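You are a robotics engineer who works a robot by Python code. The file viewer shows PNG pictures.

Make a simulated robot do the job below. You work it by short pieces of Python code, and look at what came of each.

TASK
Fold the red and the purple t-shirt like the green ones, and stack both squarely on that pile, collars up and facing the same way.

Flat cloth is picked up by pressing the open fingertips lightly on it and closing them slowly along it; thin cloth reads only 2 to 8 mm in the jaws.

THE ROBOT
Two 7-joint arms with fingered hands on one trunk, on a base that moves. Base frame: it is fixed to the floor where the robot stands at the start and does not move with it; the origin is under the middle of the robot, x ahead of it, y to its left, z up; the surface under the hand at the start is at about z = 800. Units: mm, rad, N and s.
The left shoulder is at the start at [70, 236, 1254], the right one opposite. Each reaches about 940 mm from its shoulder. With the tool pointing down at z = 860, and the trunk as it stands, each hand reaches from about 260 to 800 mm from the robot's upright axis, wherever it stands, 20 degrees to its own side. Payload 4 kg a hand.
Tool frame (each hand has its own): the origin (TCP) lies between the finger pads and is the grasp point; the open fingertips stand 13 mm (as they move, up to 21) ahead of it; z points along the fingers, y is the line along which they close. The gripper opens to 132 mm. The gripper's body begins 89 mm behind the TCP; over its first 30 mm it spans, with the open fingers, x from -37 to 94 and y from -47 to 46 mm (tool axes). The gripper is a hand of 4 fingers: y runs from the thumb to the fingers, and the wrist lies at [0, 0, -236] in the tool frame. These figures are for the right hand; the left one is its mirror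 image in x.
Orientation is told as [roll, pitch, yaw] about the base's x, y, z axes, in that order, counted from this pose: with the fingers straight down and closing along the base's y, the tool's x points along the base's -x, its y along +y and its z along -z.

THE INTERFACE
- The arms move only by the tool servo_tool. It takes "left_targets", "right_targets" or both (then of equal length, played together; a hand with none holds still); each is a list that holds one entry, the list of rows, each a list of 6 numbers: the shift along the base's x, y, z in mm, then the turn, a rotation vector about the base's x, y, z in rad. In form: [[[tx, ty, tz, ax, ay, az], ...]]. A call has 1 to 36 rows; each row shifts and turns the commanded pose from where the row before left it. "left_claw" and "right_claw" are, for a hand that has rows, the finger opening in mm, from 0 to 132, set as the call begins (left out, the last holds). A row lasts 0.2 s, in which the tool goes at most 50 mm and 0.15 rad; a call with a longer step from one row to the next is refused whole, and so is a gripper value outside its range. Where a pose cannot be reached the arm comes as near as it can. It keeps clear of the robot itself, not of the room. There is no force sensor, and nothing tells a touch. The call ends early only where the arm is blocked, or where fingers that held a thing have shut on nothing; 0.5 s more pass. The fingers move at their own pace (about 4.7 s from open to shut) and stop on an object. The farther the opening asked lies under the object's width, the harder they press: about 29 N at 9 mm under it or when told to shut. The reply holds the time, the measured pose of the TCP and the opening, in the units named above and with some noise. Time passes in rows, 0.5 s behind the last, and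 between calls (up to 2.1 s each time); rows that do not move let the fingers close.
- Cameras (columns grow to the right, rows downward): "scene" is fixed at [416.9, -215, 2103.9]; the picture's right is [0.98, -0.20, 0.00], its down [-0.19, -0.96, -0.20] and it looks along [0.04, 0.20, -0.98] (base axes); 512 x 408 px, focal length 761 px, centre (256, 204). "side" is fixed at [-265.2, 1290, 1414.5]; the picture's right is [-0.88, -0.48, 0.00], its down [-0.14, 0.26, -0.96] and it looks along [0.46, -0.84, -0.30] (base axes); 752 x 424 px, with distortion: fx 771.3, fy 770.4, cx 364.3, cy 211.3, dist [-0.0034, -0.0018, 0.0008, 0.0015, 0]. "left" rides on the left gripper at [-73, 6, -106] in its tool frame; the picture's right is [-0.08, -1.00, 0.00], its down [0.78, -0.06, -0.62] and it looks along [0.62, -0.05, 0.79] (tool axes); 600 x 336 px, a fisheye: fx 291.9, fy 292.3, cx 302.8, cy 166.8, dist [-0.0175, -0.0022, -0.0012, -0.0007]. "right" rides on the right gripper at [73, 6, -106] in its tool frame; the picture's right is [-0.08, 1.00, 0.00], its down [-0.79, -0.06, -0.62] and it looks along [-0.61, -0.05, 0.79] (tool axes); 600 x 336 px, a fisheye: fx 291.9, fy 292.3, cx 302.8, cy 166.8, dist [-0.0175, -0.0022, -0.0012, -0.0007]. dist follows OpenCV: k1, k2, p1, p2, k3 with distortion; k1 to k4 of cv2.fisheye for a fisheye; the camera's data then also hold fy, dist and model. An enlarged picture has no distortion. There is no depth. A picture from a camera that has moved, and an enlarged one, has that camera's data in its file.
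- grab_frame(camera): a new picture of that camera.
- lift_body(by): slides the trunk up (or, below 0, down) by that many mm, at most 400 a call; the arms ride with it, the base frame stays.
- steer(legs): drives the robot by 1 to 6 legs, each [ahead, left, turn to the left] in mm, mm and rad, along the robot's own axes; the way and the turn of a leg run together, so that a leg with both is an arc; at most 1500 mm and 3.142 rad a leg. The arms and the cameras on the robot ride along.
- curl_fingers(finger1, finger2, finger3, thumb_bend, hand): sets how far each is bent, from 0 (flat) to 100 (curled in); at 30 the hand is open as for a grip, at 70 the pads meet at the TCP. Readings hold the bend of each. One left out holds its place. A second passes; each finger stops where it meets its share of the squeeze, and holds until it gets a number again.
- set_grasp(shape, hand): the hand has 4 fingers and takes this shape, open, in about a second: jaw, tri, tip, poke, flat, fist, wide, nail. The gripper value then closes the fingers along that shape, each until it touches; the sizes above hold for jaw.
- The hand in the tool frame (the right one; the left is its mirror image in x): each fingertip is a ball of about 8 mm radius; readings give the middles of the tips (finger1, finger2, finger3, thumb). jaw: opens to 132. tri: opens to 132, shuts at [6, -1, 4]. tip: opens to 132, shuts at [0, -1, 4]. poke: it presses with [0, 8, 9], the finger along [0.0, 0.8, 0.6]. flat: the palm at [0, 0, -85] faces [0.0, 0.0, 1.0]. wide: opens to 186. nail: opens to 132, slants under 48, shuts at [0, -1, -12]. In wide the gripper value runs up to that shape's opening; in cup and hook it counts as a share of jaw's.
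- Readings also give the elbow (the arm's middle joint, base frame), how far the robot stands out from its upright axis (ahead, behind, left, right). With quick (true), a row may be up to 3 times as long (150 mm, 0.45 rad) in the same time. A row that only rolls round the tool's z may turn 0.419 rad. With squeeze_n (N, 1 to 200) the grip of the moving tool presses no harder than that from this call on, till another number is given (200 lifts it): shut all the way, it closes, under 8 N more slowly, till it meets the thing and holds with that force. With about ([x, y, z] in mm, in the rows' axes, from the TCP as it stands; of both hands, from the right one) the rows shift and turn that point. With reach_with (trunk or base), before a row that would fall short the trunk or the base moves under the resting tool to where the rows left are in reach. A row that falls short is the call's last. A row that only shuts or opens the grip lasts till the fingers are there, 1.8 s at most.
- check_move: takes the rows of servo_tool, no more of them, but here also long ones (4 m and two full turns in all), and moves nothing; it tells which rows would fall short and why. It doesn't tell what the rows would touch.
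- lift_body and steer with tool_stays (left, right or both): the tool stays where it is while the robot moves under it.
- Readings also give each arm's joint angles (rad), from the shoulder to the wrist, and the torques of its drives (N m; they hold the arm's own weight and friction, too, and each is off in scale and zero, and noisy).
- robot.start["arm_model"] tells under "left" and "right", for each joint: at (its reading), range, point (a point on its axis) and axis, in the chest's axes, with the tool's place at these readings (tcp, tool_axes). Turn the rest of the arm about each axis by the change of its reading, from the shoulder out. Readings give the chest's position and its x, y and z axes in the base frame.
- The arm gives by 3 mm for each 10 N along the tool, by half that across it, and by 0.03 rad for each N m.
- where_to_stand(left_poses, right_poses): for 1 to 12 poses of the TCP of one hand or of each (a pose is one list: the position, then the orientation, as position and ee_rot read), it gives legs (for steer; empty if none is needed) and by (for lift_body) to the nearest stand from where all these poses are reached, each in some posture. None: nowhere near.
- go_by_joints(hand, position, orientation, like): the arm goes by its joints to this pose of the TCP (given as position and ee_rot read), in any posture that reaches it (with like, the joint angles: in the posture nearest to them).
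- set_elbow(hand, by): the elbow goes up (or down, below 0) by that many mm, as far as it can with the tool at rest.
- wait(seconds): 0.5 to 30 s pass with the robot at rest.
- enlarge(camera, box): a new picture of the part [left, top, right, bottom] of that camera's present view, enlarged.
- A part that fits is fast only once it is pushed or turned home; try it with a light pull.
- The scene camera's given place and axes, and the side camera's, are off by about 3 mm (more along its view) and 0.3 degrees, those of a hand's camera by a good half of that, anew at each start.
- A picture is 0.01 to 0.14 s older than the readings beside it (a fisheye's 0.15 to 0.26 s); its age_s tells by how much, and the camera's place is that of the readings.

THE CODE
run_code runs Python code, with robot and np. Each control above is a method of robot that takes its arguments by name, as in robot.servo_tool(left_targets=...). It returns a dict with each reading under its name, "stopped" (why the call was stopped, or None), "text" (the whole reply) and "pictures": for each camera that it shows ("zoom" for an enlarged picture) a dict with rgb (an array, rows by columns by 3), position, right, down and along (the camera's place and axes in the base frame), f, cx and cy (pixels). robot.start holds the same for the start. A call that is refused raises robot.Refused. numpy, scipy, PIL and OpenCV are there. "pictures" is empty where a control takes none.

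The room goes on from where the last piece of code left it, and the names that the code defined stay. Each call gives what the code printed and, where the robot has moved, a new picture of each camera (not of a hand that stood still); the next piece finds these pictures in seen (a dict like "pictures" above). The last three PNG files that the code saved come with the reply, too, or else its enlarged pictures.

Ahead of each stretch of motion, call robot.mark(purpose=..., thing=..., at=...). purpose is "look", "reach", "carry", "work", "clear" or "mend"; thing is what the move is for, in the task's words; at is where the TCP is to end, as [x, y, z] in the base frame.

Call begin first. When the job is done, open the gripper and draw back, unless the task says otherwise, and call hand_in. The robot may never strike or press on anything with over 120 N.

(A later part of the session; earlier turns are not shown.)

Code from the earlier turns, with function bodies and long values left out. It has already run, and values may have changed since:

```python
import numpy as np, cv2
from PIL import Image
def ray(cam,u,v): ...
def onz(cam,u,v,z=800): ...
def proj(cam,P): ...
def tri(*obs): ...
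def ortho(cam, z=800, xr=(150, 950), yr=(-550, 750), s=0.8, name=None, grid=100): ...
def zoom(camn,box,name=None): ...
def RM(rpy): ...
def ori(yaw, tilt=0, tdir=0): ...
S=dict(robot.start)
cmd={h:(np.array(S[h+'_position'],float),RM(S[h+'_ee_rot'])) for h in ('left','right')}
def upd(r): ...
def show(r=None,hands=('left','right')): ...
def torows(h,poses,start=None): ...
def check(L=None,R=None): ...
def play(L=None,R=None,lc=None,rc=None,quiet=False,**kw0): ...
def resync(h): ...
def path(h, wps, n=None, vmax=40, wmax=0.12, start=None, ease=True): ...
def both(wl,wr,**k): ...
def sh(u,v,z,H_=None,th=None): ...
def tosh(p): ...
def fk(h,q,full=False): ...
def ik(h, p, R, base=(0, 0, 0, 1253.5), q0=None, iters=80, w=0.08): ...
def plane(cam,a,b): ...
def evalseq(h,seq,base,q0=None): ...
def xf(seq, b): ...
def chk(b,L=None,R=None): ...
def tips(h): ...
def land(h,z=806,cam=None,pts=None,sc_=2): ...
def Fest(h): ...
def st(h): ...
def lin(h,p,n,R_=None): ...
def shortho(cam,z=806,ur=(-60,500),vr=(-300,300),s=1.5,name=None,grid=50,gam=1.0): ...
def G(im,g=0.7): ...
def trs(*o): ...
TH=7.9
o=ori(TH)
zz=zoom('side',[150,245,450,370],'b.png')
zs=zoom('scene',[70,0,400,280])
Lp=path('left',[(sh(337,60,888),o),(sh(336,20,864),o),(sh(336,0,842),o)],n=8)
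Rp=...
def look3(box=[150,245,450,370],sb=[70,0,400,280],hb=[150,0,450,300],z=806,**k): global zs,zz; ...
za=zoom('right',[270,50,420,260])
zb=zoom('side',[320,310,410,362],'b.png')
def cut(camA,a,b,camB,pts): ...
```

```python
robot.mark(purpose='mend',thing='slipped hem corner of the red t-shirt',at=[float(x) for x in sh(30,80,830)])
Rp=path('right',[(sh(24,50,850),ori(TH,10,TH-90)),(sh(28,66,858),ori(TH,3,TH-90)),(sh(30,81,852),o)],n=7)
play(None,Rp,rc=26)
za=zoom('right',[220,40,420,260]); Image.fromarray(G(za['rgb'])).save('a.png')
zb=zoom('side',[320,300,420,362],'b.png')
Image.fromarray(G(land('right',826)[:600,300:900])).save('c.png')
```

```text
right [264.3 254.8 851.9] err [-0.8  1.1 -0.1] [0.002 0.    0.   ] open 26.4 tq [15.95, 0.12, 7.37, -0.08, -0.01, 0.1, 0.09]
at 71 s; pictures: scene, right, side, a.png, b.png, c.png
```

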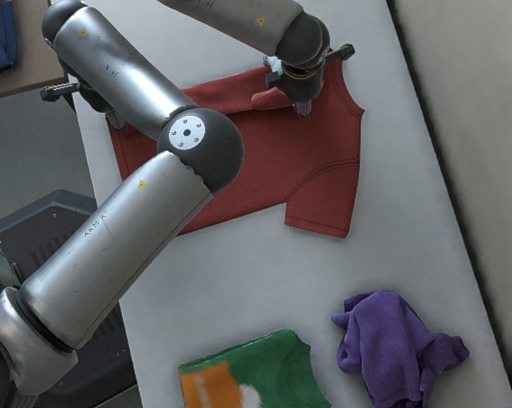

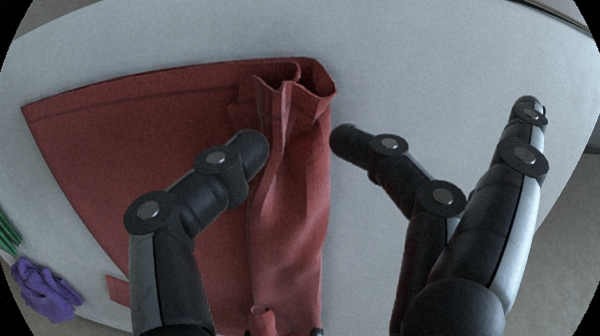

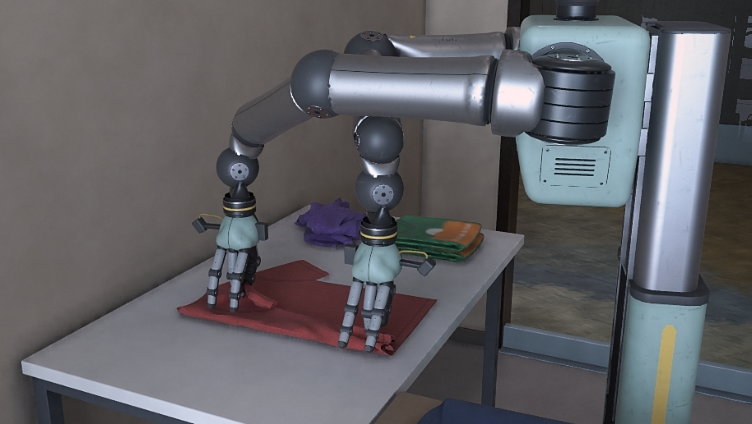

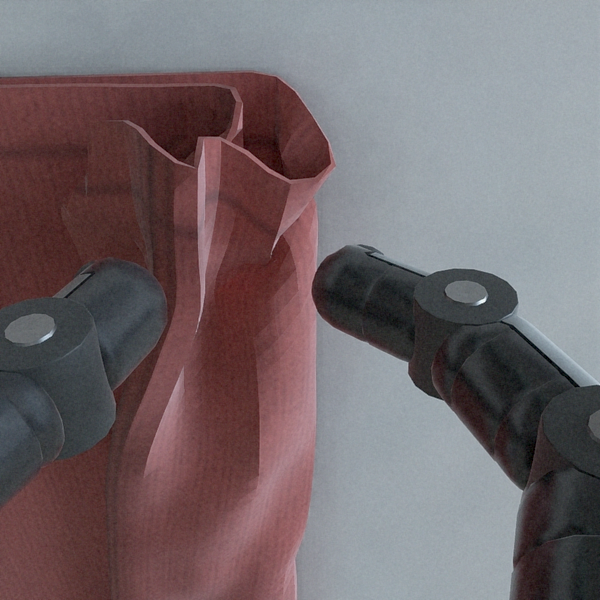

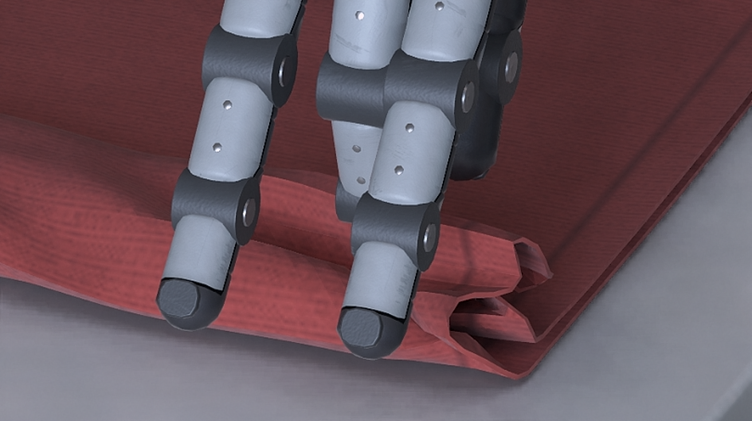

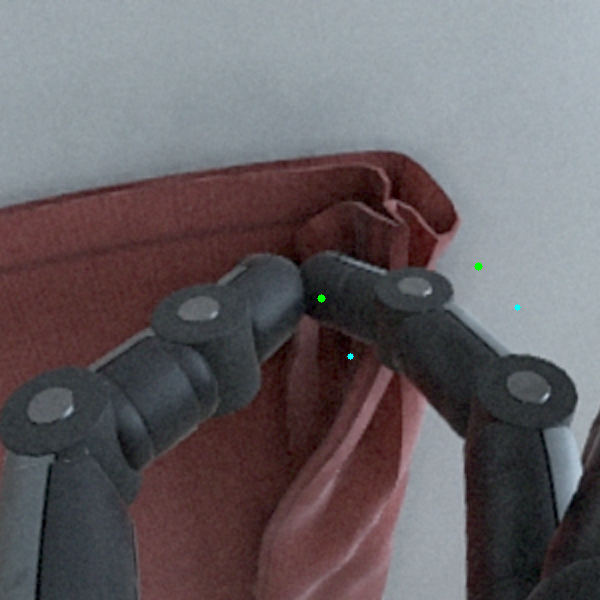

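```python
print('seam corner',trs((za,208,140),(zb,517,241)),'outer bulge',trs((za,333,165),(zb,449,331)),'inner',trs((za,122,122),(zb,553,274)))
print(cut(za,(203,150),(202,300),zb,[(517,241),(480,232),(445,226)]))
```

```text
seam corner (array([  9.6,  76.6, 836.5]), [5.5, 5.5]) outer bulge (array([ 20.7, 100.1, 822. ]), [3.8, 3.8]) inner (array([  8.3,  58.4, 820.5]), [3.2, 3.2])
[array([ 16. ,  73.6, 837. ]), array([ 26. ,  72.4, 837. ]), array([ 35.6,  71.2, 836. ])]
at 71 s; pictures: none, as the robot has not moved
```

```python
play(None,path('right',[(sh(26,74,831),o)],n=4),rc=14,quiet=True)
play(None,[cmd['right']]*4,rc=0,quiet=True); st('right')
a=zoom('right',[200,40,420,260])
robot.mark(purpose='work',thing='fold the left side of the red t-shirt',at=[float(x) for x in sh(20,28,828)])
Rp=path('right',[(sh(23,58,842),ori(TH,6,TH-90)),(sh(20,40,838),ori(TH,12,TH-90)),(sh(18,30,829),ori(TH,15,TH-90))],n=7)
play(None,Rp)
look3()
```

```text
right cmd z 831.0 err [-0.6  0.6  0.3] tipz [0.5 6.3 2.9 4.6] op 0.0 tq [16.07, -0.23, 7.29, 1.06, 0.03, 0.1]
right [260.  201.6 829.4] err [-0.2  0.1  0.4] [-0.002 -0.001 -0.002] open 0.0 tq [15.88, -0.2, 7.13, 2.21, 0.57, 0.04, 0.1]
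at 76 s; pictures: scene, right, side, a.png, b.png, c.png
```

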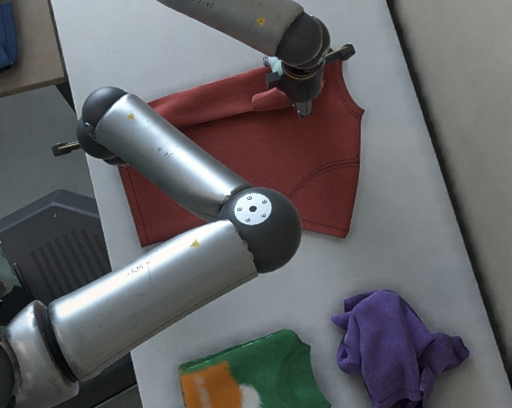

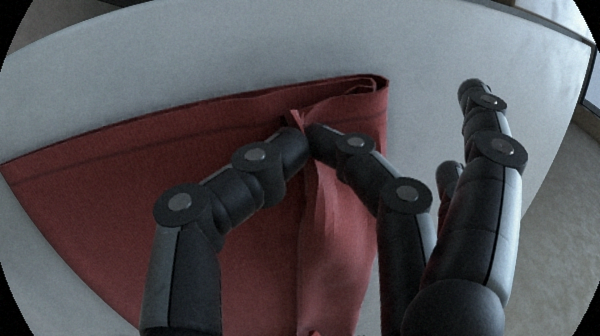

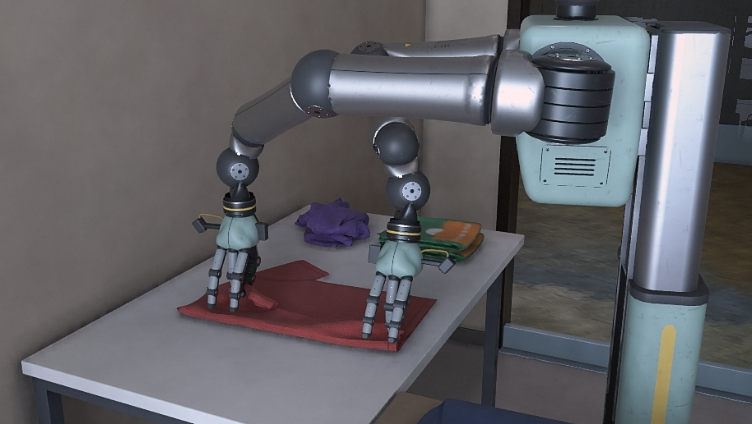

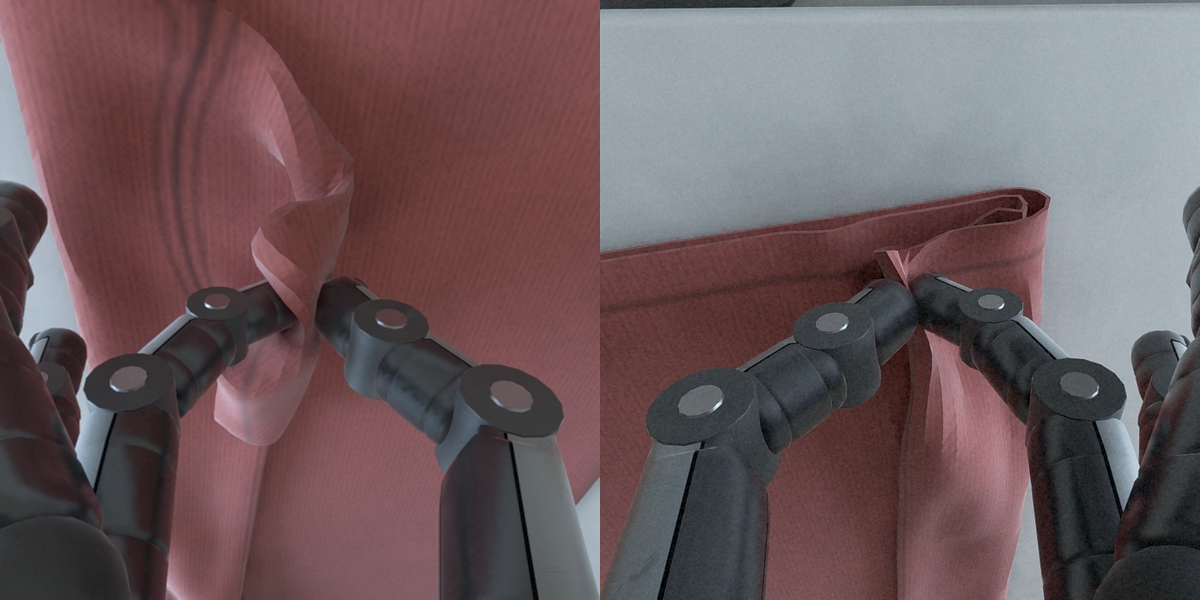

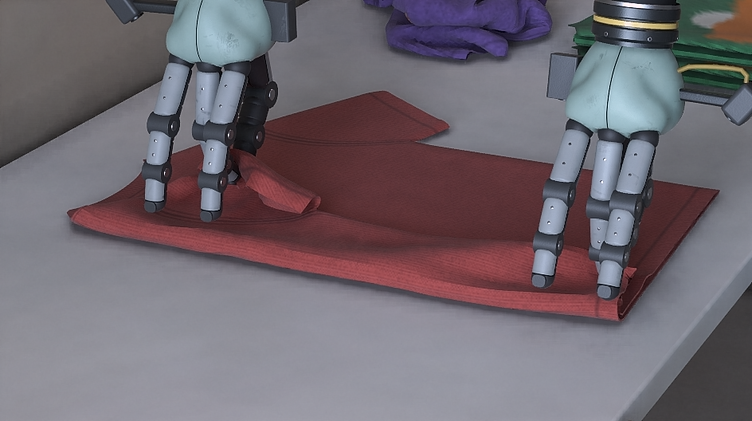

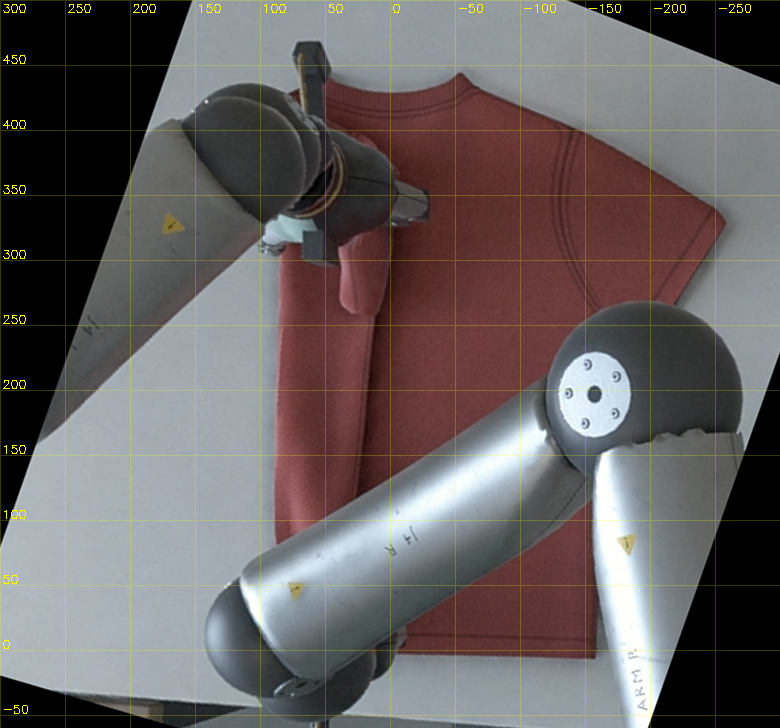

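```python
robot.mark(purpose='clear',thing='red t-shirt, left flap',at=[float(x) for x in sh(18,5,870)])
Rp=lin('right',sh(18,26,831),4,ori(TH,10,TH-90))+[(sh(18,16,830),ori(TH,6,TH-90)),(sh(18,4,830),ori(TH,3,TH-90)),(sh(18,-6,838),o),(sh(20,-12,858),o),(sh(24,-16,880),o)]
Lp=lin('left',sh(334,6,842),5)+[(sh(334,10,846),o),(sh(334,14,852),o),(sh(334,16,858),o),(sh(334,18,862),o)]
play(Lp,Rp,lc=44,rc=30)
look3()
```

```text
left [573.9 231.1 861.9] err [-1.  -2.  -0.1] [ 0.002 -0.002 -0.002] open 45.0 tq [21.6, 0.37, 5.59, -3.93, -0.03, 0.0, 0.0]
right [271.3 157.  880.9] err [-1.2  0.2  0.9] [0.007 0.003 0.   ] open 32.8 tq [15.69, 1.0, 7.11, 1.39, -0.18, 0.15, 0.05]
at 79 s; pictures: scene, right, left, side, a.png, b.png, c.png
```

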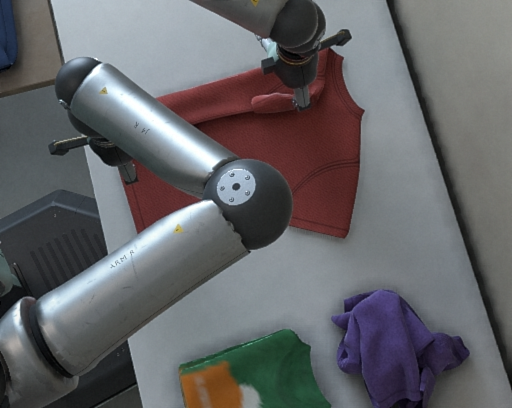

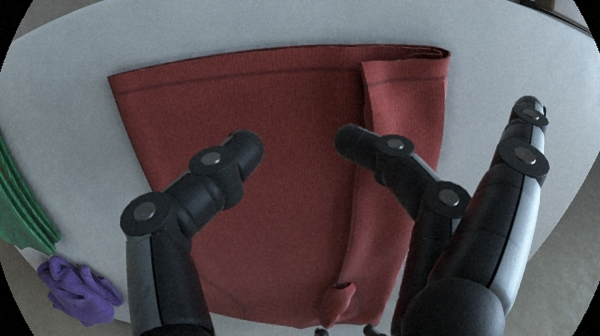

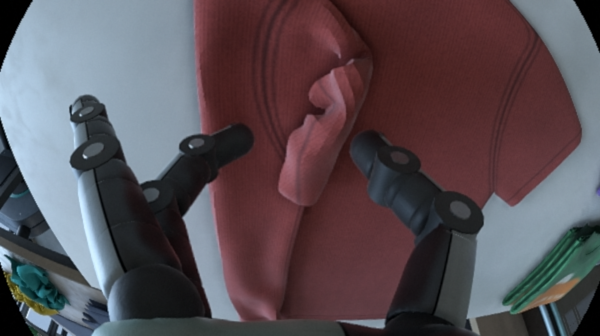

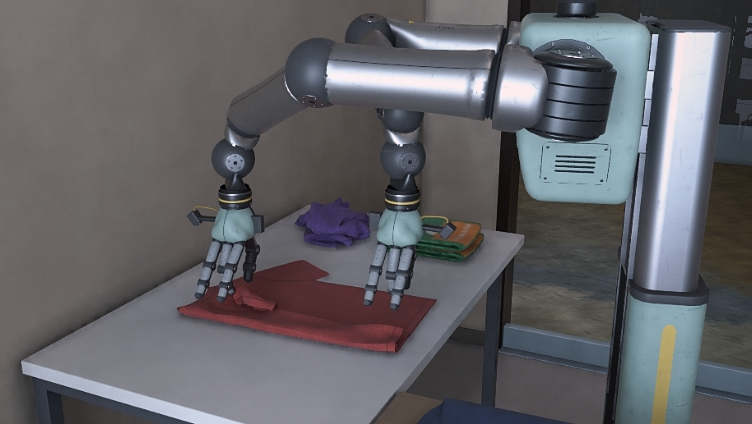

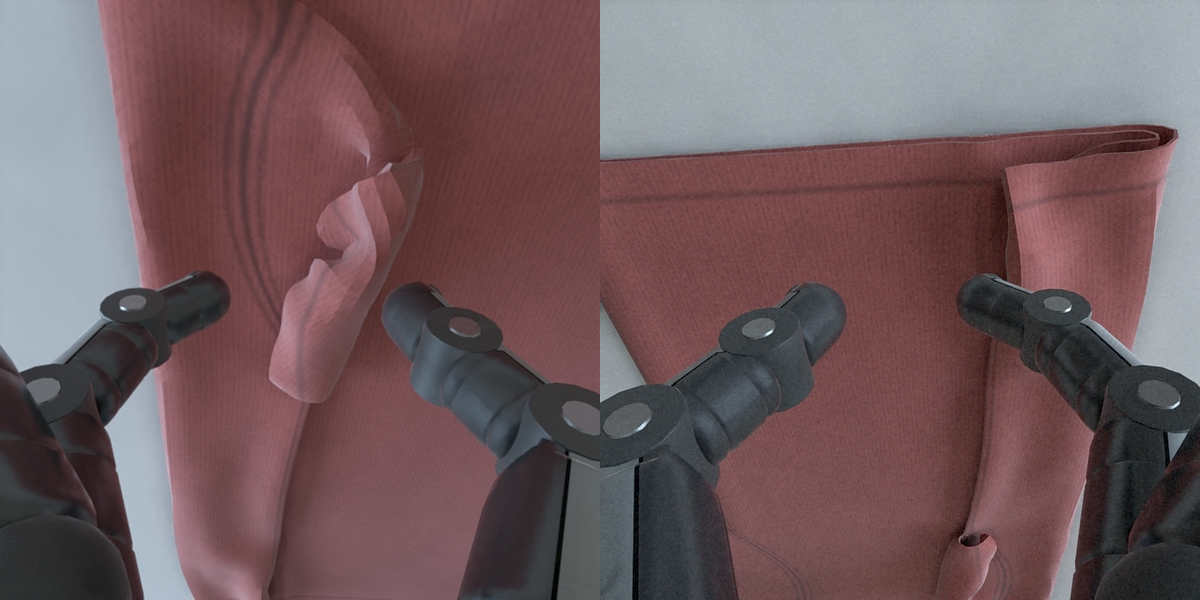

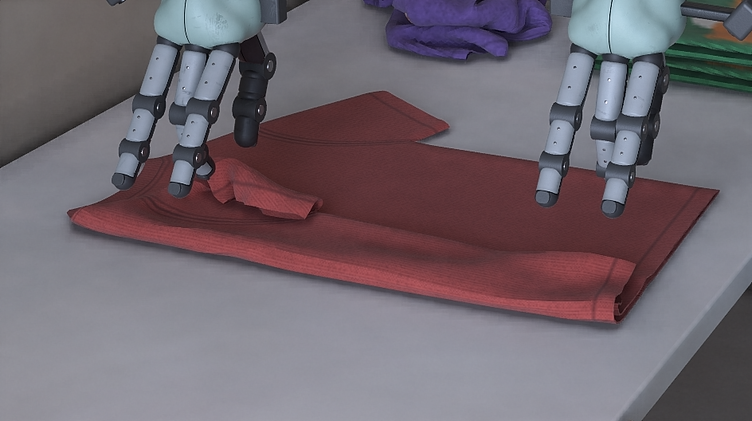

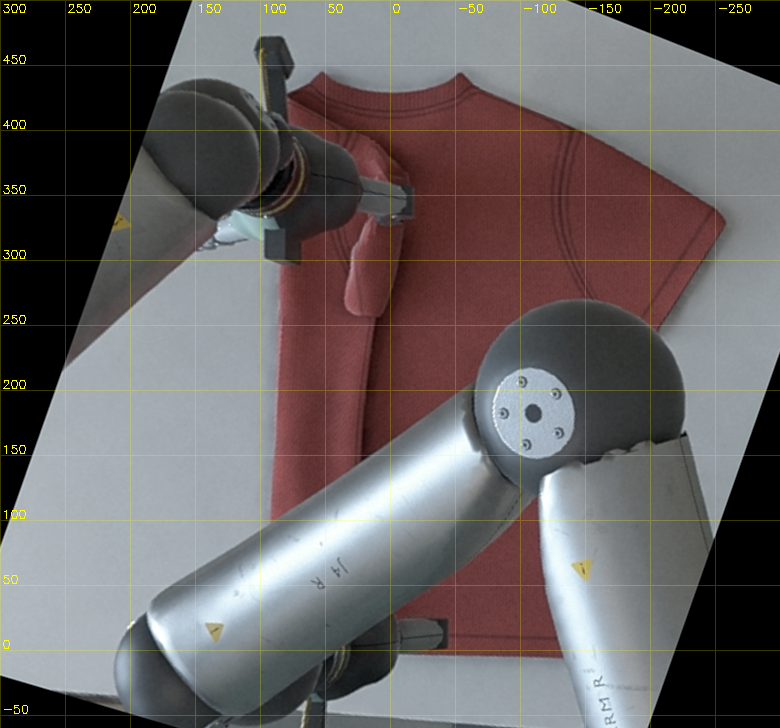

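```python
robot.mark(purpose='work',thing='smooth the left sleeve of the red t-shirt',at=[float(x) for x in sh(300,-112,830)])
Lp=path('left',[(sh(331,14,828),o)],n=4)+[(sh(331-3*i,14-12*i,827),o) for i in range(1,11)]+[(sh(298,-114,836),o),(sh(292,-116,858),o),(sh(284,-112,880),o)]
Rp=path('right',[(sh(30,-130,915),o),(sh(60,-290,925),o)],n=len(Lp))
t=check(Lp,Rp); print(t.split('\n')[0])
if 'every' in t:
    play(Lp,Rp,lc=56,rc=31); look3(hb=[100,0,436,336])
```

```text
right hand would fall short: row 11, 12, 13, 14, 15 (row 11: joint 4, 5 at its end (1 is at the shoulder); short by 17.0 mm and 0.0 rad; the last pose is in reach with the trunk moved by 50.0 mm; with reach_with the robot looks for a place from which the rows are in reach)
at 79 s; pictures: scene, side
```

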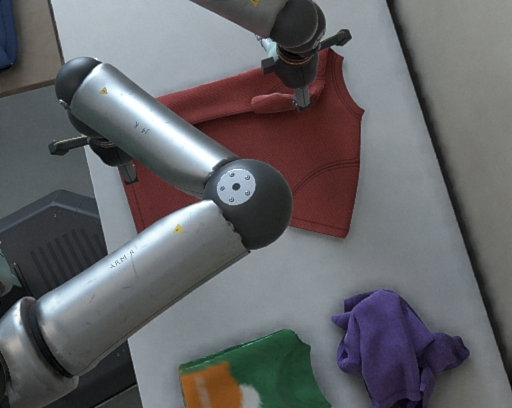

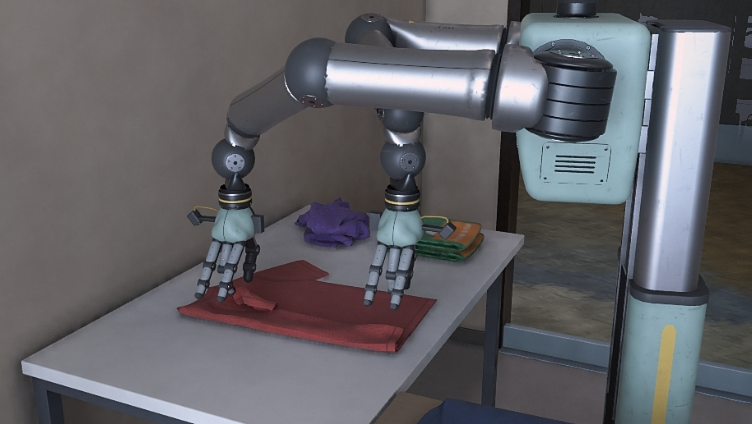

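```python
Rp=path('right',[(sh(50,-130,890),o),(sh(110,-290,900),o)],n=len(Lp))
t=check(Lp,Rp); print(t.split('\n')[0])
if 'every' in t:
    play(Lp,Rp,lc=56,rc=31); look3(hb=[100,0,436,336])
```

```text
every row is in reach
left [542.3  96.4 880.4] err [-0.9 -1.   0.4] [ 0.002  0.    -0.002] open 55.3 tq [19.7, 0.7, 5.65, -3.0, 0.02, -0.1, 0.0]
right [ 394.7 -102.3  899.8] err [-0.6  0.5 -0.2] [0.002 0.    0.   ] open 32.8 tq [13.17, -1.92, 6.45, 1.84, 0.1, 0.13, 0.06]
at 83 s; pictures: scene, right, left, side, a.png, b.png, c.png
```

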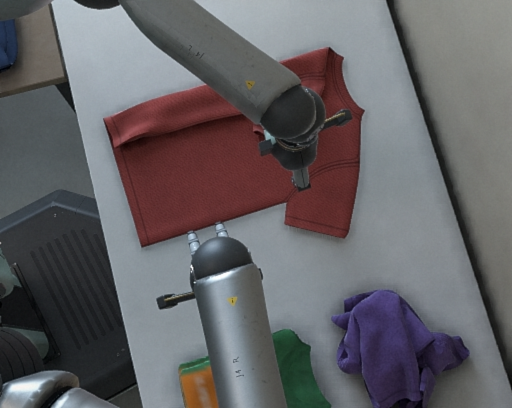

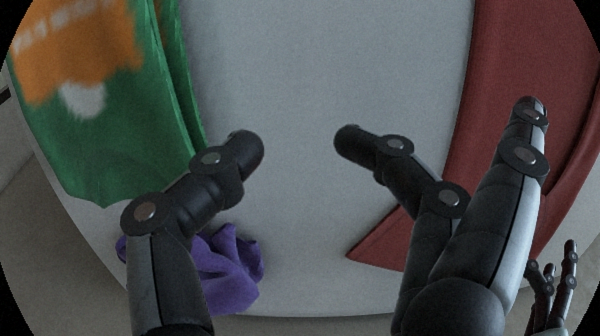

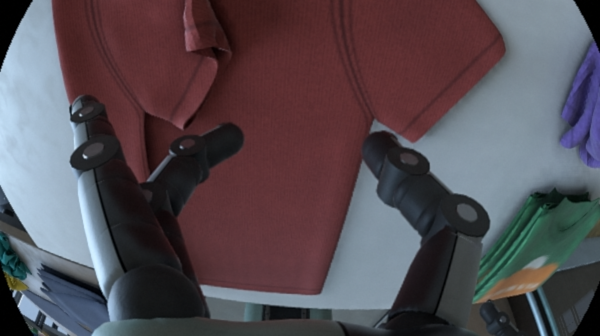

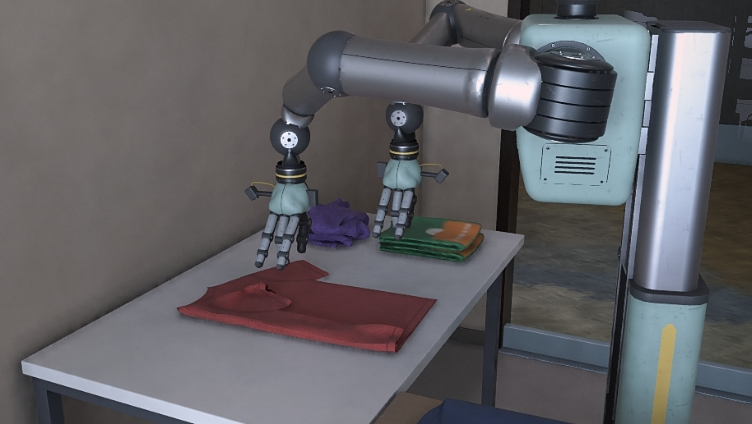

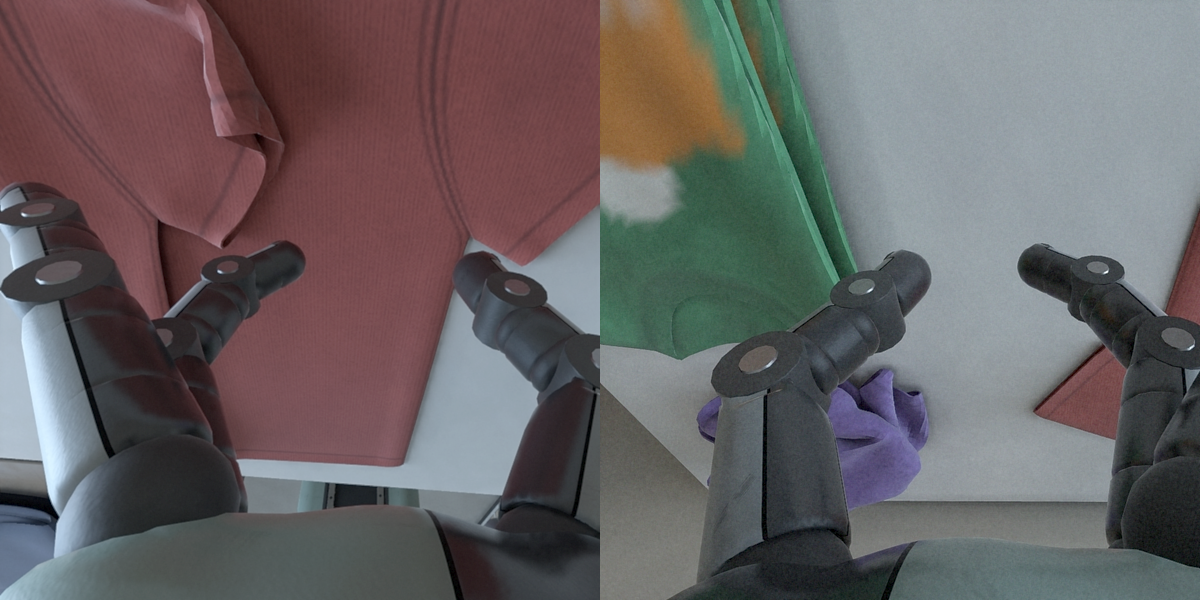

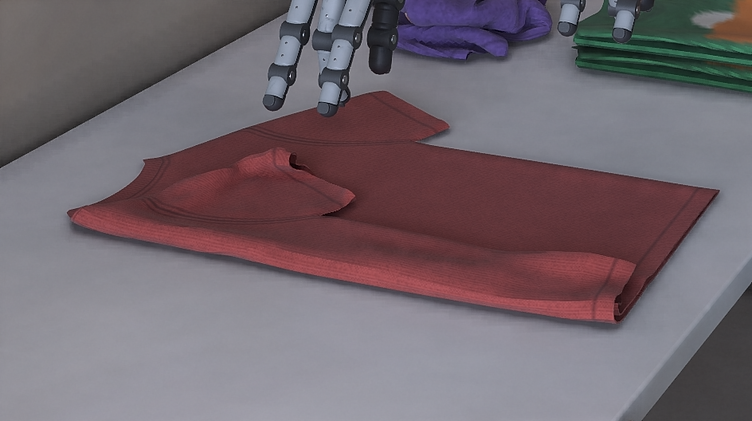

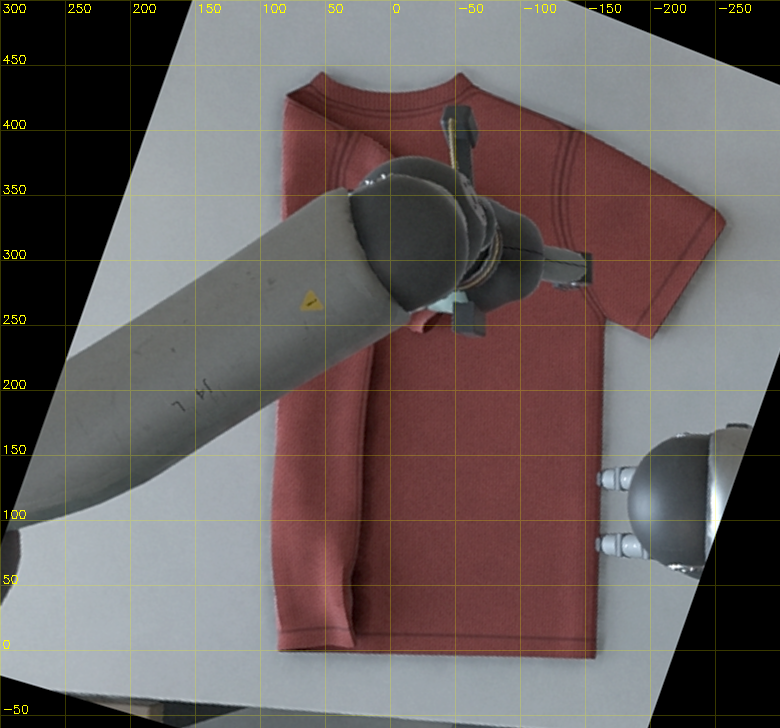

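```python
za=zoom('left',[120,0,280,140]); Image.fromarray(G(za['rgb'])).save('a.png')
zb=zoom('side',[205,270,305,320],'b.png')
shortho(seen['left'],z=815,ur=(200,420),vr=(-280,100),s=2.2,gam=0.7,name='c.png')
for n,p in dict(slvTop=(725,222),slvLow=(651,338),pit=(604,319),hem=(595,658),foldHem=(279,650),foldSh=(286,95)).items(): print(n,round(500-p[1]/1.3),round(300-p[0]/1.3))
```

```text
slvTop 329 -258
slvLow 240 -201
pit 255 -165
hem -6 -158
foldHem 0 85
foldSh 427 80
at 83 s; pictures: a.png, b.png, c.png
```

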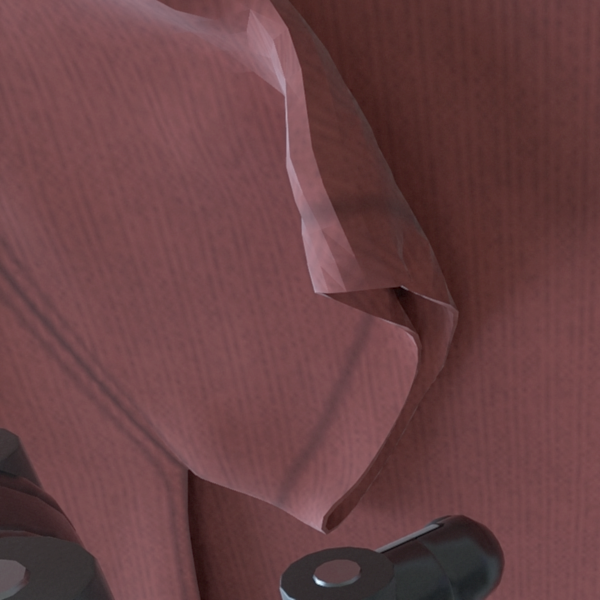

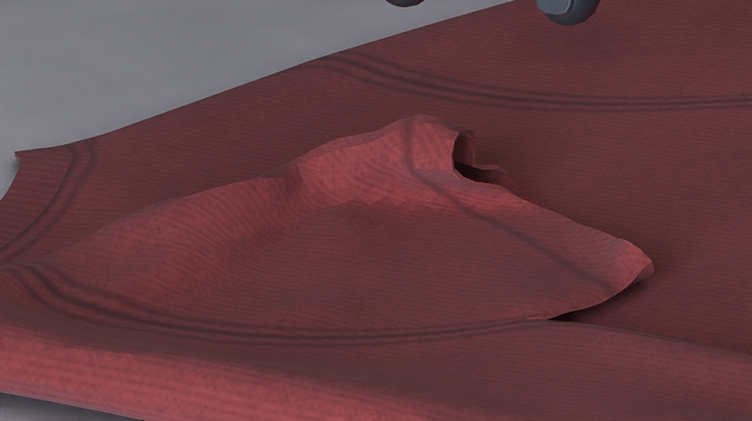

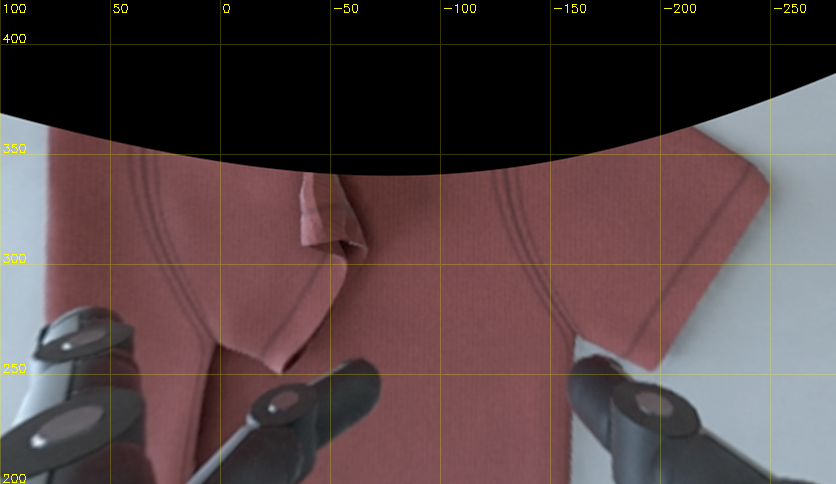

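```python
Lp=path('left',[(sh(306,-62,856),o),(sh(314,-50,827),o)],n=5)+[(sh(314+4*i,-50-11*i,826),o) for i in range(1,8)]+[(sh(344,-134,838),o),(sh(338,-132,866),o)]
t=check(Lp,None); print(t.split('\n')[0])
if 'every' in t:
    play(Lp,None)
    robot.mark(purpose='reach',thing='red t-shirt, right hem corner and sleeve',at=[float(x) for x in sh(20,-138,816)])
    Lp,Rp=both([(sh(240,-90,885),o),(sh(110,-95,880),o),(sh(20,-138,840),o)],[(sh(190,-320,905),o),(sh(300,-290,895),o),(sh(322,-232,840),o)],vmax=30)
    t=check(Lp,Rp); print(len(Lp),t.split('\n')[0])
    if 'every' in t:
        play(Lp,Rp,lc=31); look3(hb=[100,0,436,336])
```

```text
left hand would fall short: row 10, 11, 12, 13 (row 10: joint 2 at its end (1 is at the shoulder); short by 3.0 mm and 0.0 rad; no clear posture reaches the last pose from here; it does with the base 100.0 mm ahead and 0.0 to the left; it does with the tool turned by [-0.262, -0.035, 0.0] rad about the base axes; with reach_with the robot looks for a place from which the rows are in reach)
at 83 s; pictures: scene, side
```

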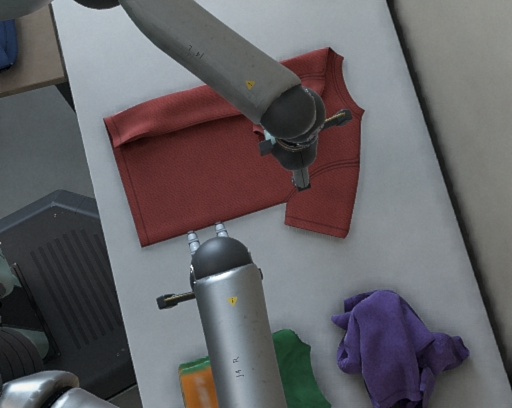

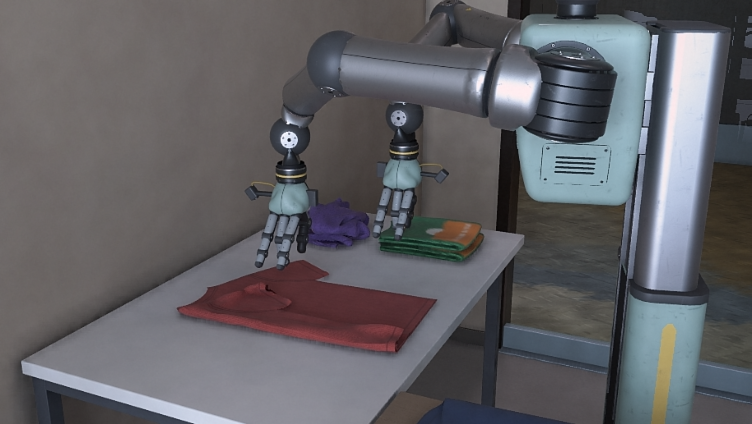

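```python
ob=ori(TH,12,TH+165)
Lp=path('left',[(sh(306,-62,856),ori(TH,8,TH+165)),(sh(313,-50,827),ob)],n=5)+[(sh(313+4*i,-50-11*i,826.5),ob) for i in range(1,8)]+[(sh(343,-134,838),ob),(sh(336,-132,866),ob)]
t=check(Lp,None); print(t.split('\n')[0])
if 'every' in t:
    play(Lp,None)
    robot.mark(purpose='reach',thing='red t-shirt, right hem corner and sleeve',at=[float(x) for x in sh(20,-138,816)])
    Lp,Rp=both([(sh(240,-90,885),o),(sh(110,-95,880),o),(sh(20,-138,840),o)],[(sh(190,-320,905),o),(sh(300,-290,895),o),(sh(322,-232,840),o)],vmax=30)
    t=check(Lp,Rp); print(len(Lp),t.split('\n')[0])
    if 'every' in t:
        play(Lp,Rp,lc=31); look3(hb=[100,0,436,336])
```

```text
every row is in reach
left [596.9  83.6 866.2] err [-0.6 -1.2  0.2] [ 0.006  0.    -0.001] open 55.4 tq [19.51, 0.42, 5.64, -3.3, 0.11, -0.25, -0.01]
14 every row is in reach
left [283.8  34.2 840.2] err [-1.5 -1.2  0.2] [ 0.003 -0.001 -0.002] open 30.2 tq [13.83, 0.43, 7.71, 0.66, 0.04, 0.09, -0.01]
right [595.9 -15.5 839.9] err [-1.4  0.7 -0.1] [0.003 0.    0.   ] open 32.8 tq [21.6, 0.1, 7.31, 0.82, 0.11, 0.12, 0.05]
at 90 s; pictures: scene, right, left, side, a.png, b.png, c.png
```

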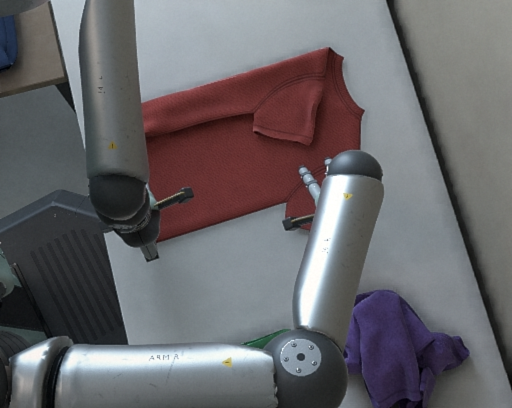

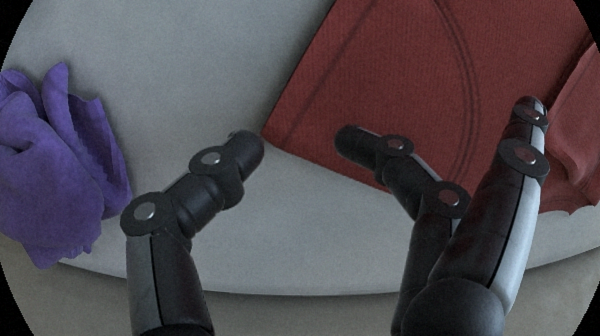

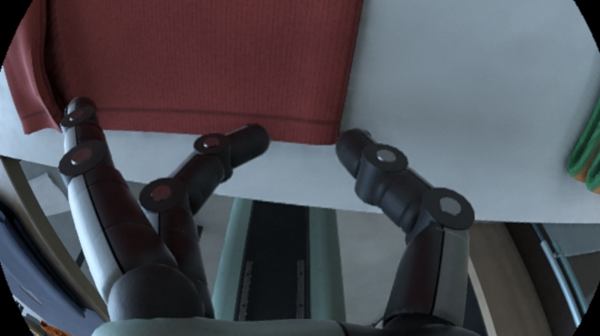

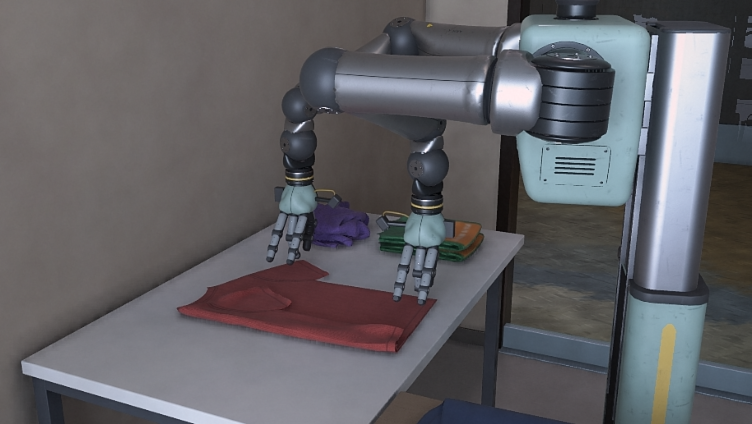

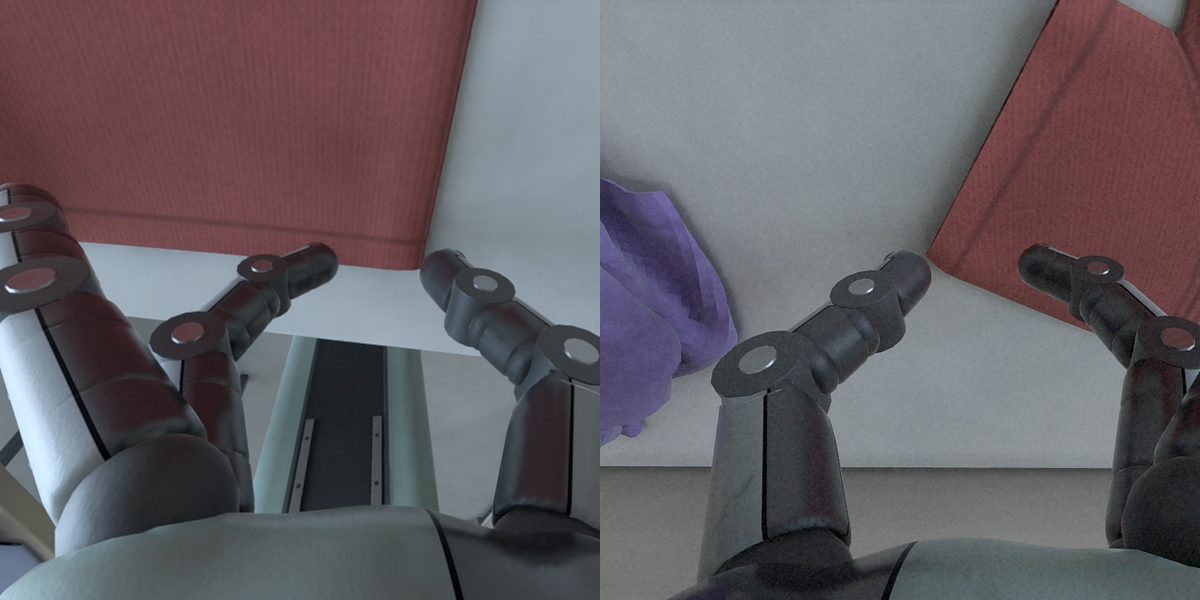

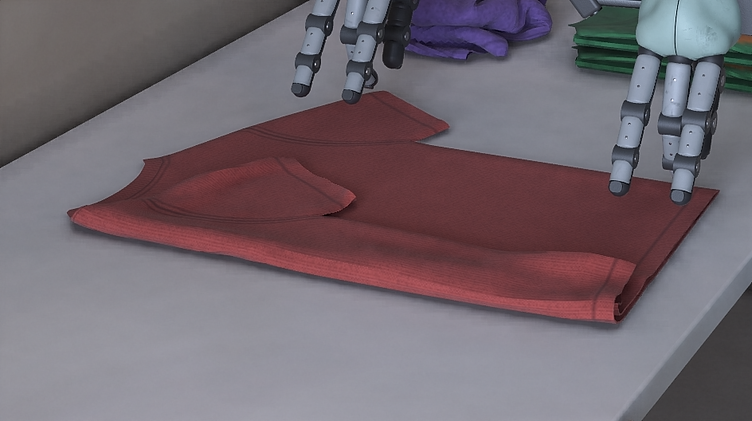

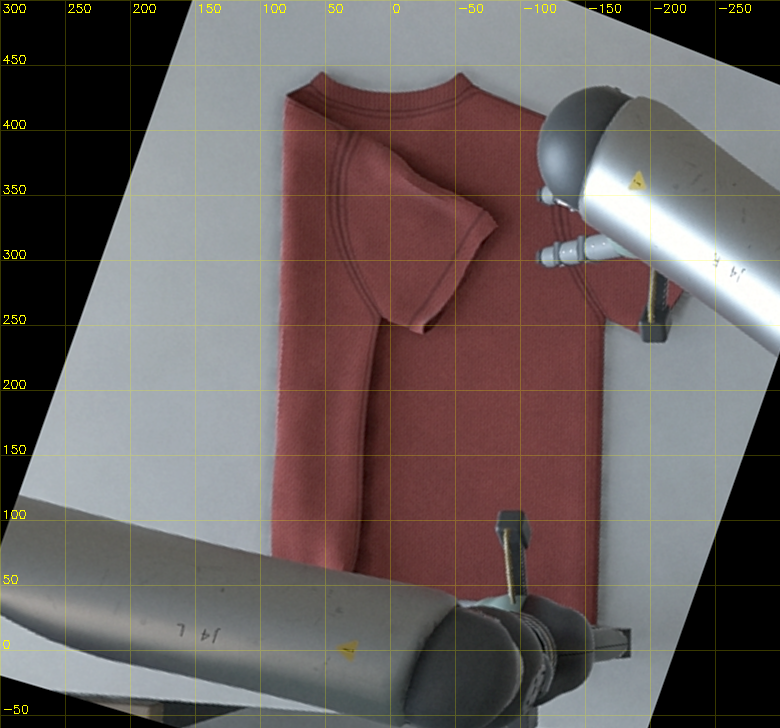

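```python
Image.fromarray(G(np.vstack([land('left',805)[:450],land('right',804)[:450]]))).save('a.png')
print('hem corner',tosh(onz(seen['left'],336,144,805)),'edge',tosh(onz(seen['left'],343,100,805)))
print('slv corner',tosh(onz(seen['right'],261,134,804)),tosh(onz(seen['right'],275,105,804)))
```

```text
hem corner [  -0.2 -159.4] edge [  28.2 -159.4]
slv corner [ 333.3 -257.2] [ 315.6 -246.7]
at 90 s; pictures: a.png
```

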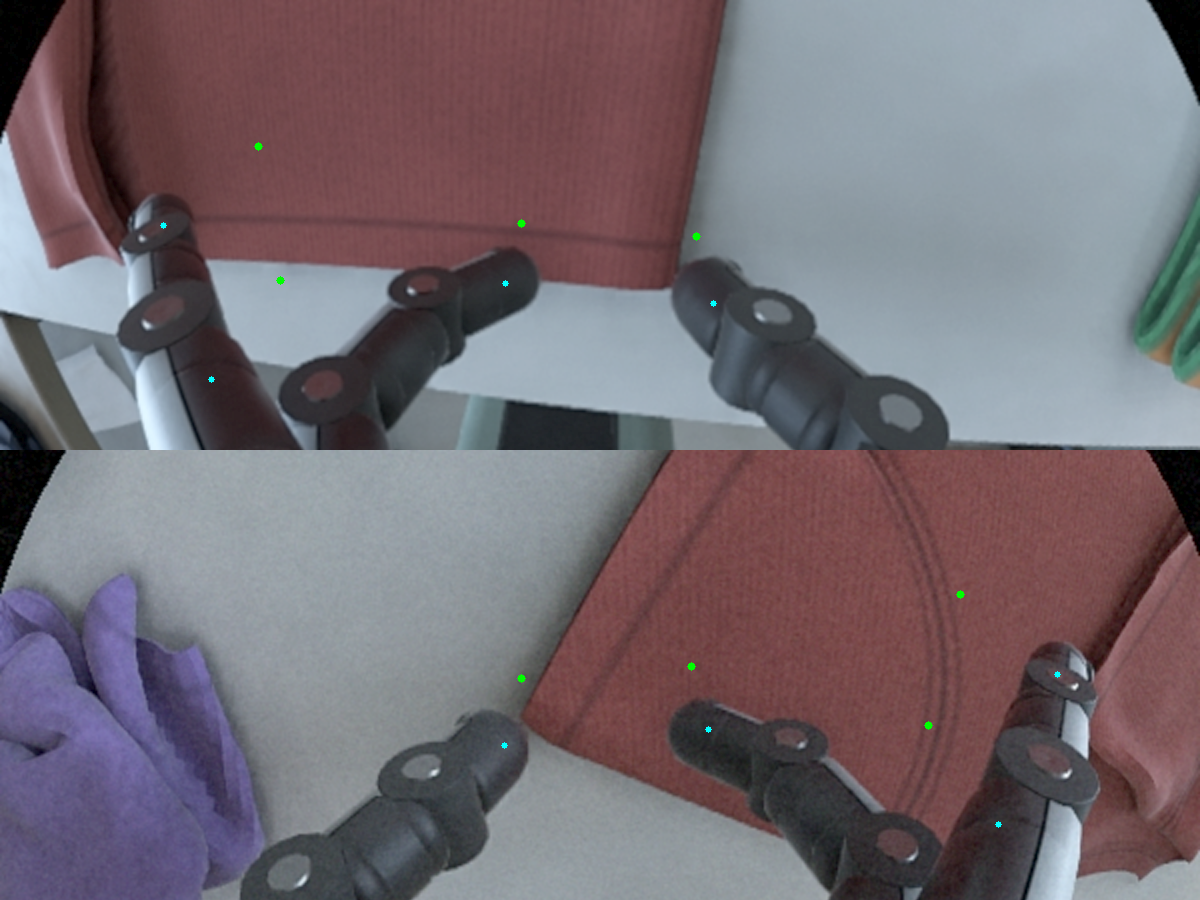

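```python
def touch(pl=None,pr=None,n=4,want=2.2,zmin=810):
    # go down to the given points, then on in small steps till each hand presses lightly
    T={h:np.array(p,float) for h,p in (('left',pl),('right',pr)) if p is not None}
    play(*[lin(h,T[h],n) if h in T else None for h in ('left','right')],quiet=True)
    for _ in range(5):
        go={}
        for h in T:
            e=S[h+'_position'][2]-cmd[h][0][2]; print(h,'z',round(cmd[h][0][2],1),'give',round(e,1))
            if e<want and cmd[h][0][2]>zmin: go[h]=[(cmd[h][0]-[0,0,min(2.5,want+1.0-e)],cmd[h][1])]
        if not go: break
        play(go.get('left'),go.get('right'),quiet=True)
touch(sh(24,-137,816.5),sh(325,-229,815))
def shift(h,d,n,extra=2):
    P=lin(h,cmd[h][0]+np.array(d),n); return P+[P[-1]]*extra
dv=sh(0,1,0)-sh(0,0,0); du=sh(1,0,0)-sh(0,0,0)
play(shift('left',dv*14,5),shift('right',dv*14,5),lc=0,rc=0)
look3(hb=[190,30,410,250])
```

```text
left z 816.5 give 0.9
right z 815.0 give 1.5
left z 814.2 give 2.6
right z 813.3 give 3.3
left [286.2  48.9 817.6] err [-1.  -1.9  3.4] [ 0.    -0.002 -0.004] open 0.0 tq [11.87, 0.5, 4.03, -0.02, -0.23, -0.05, 0.05]
right [597.4   1.6 816.7] err [-0.6  0.6  3.4] [ 0.006 -0.001  0.   ] open 0.0 tq [16.93, -0.35, 5.3, -0.29, 0.03, 0.17, 0.05]
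at 94 s; pictures: scene, right, left, side, a.png, b.png, c.png
```

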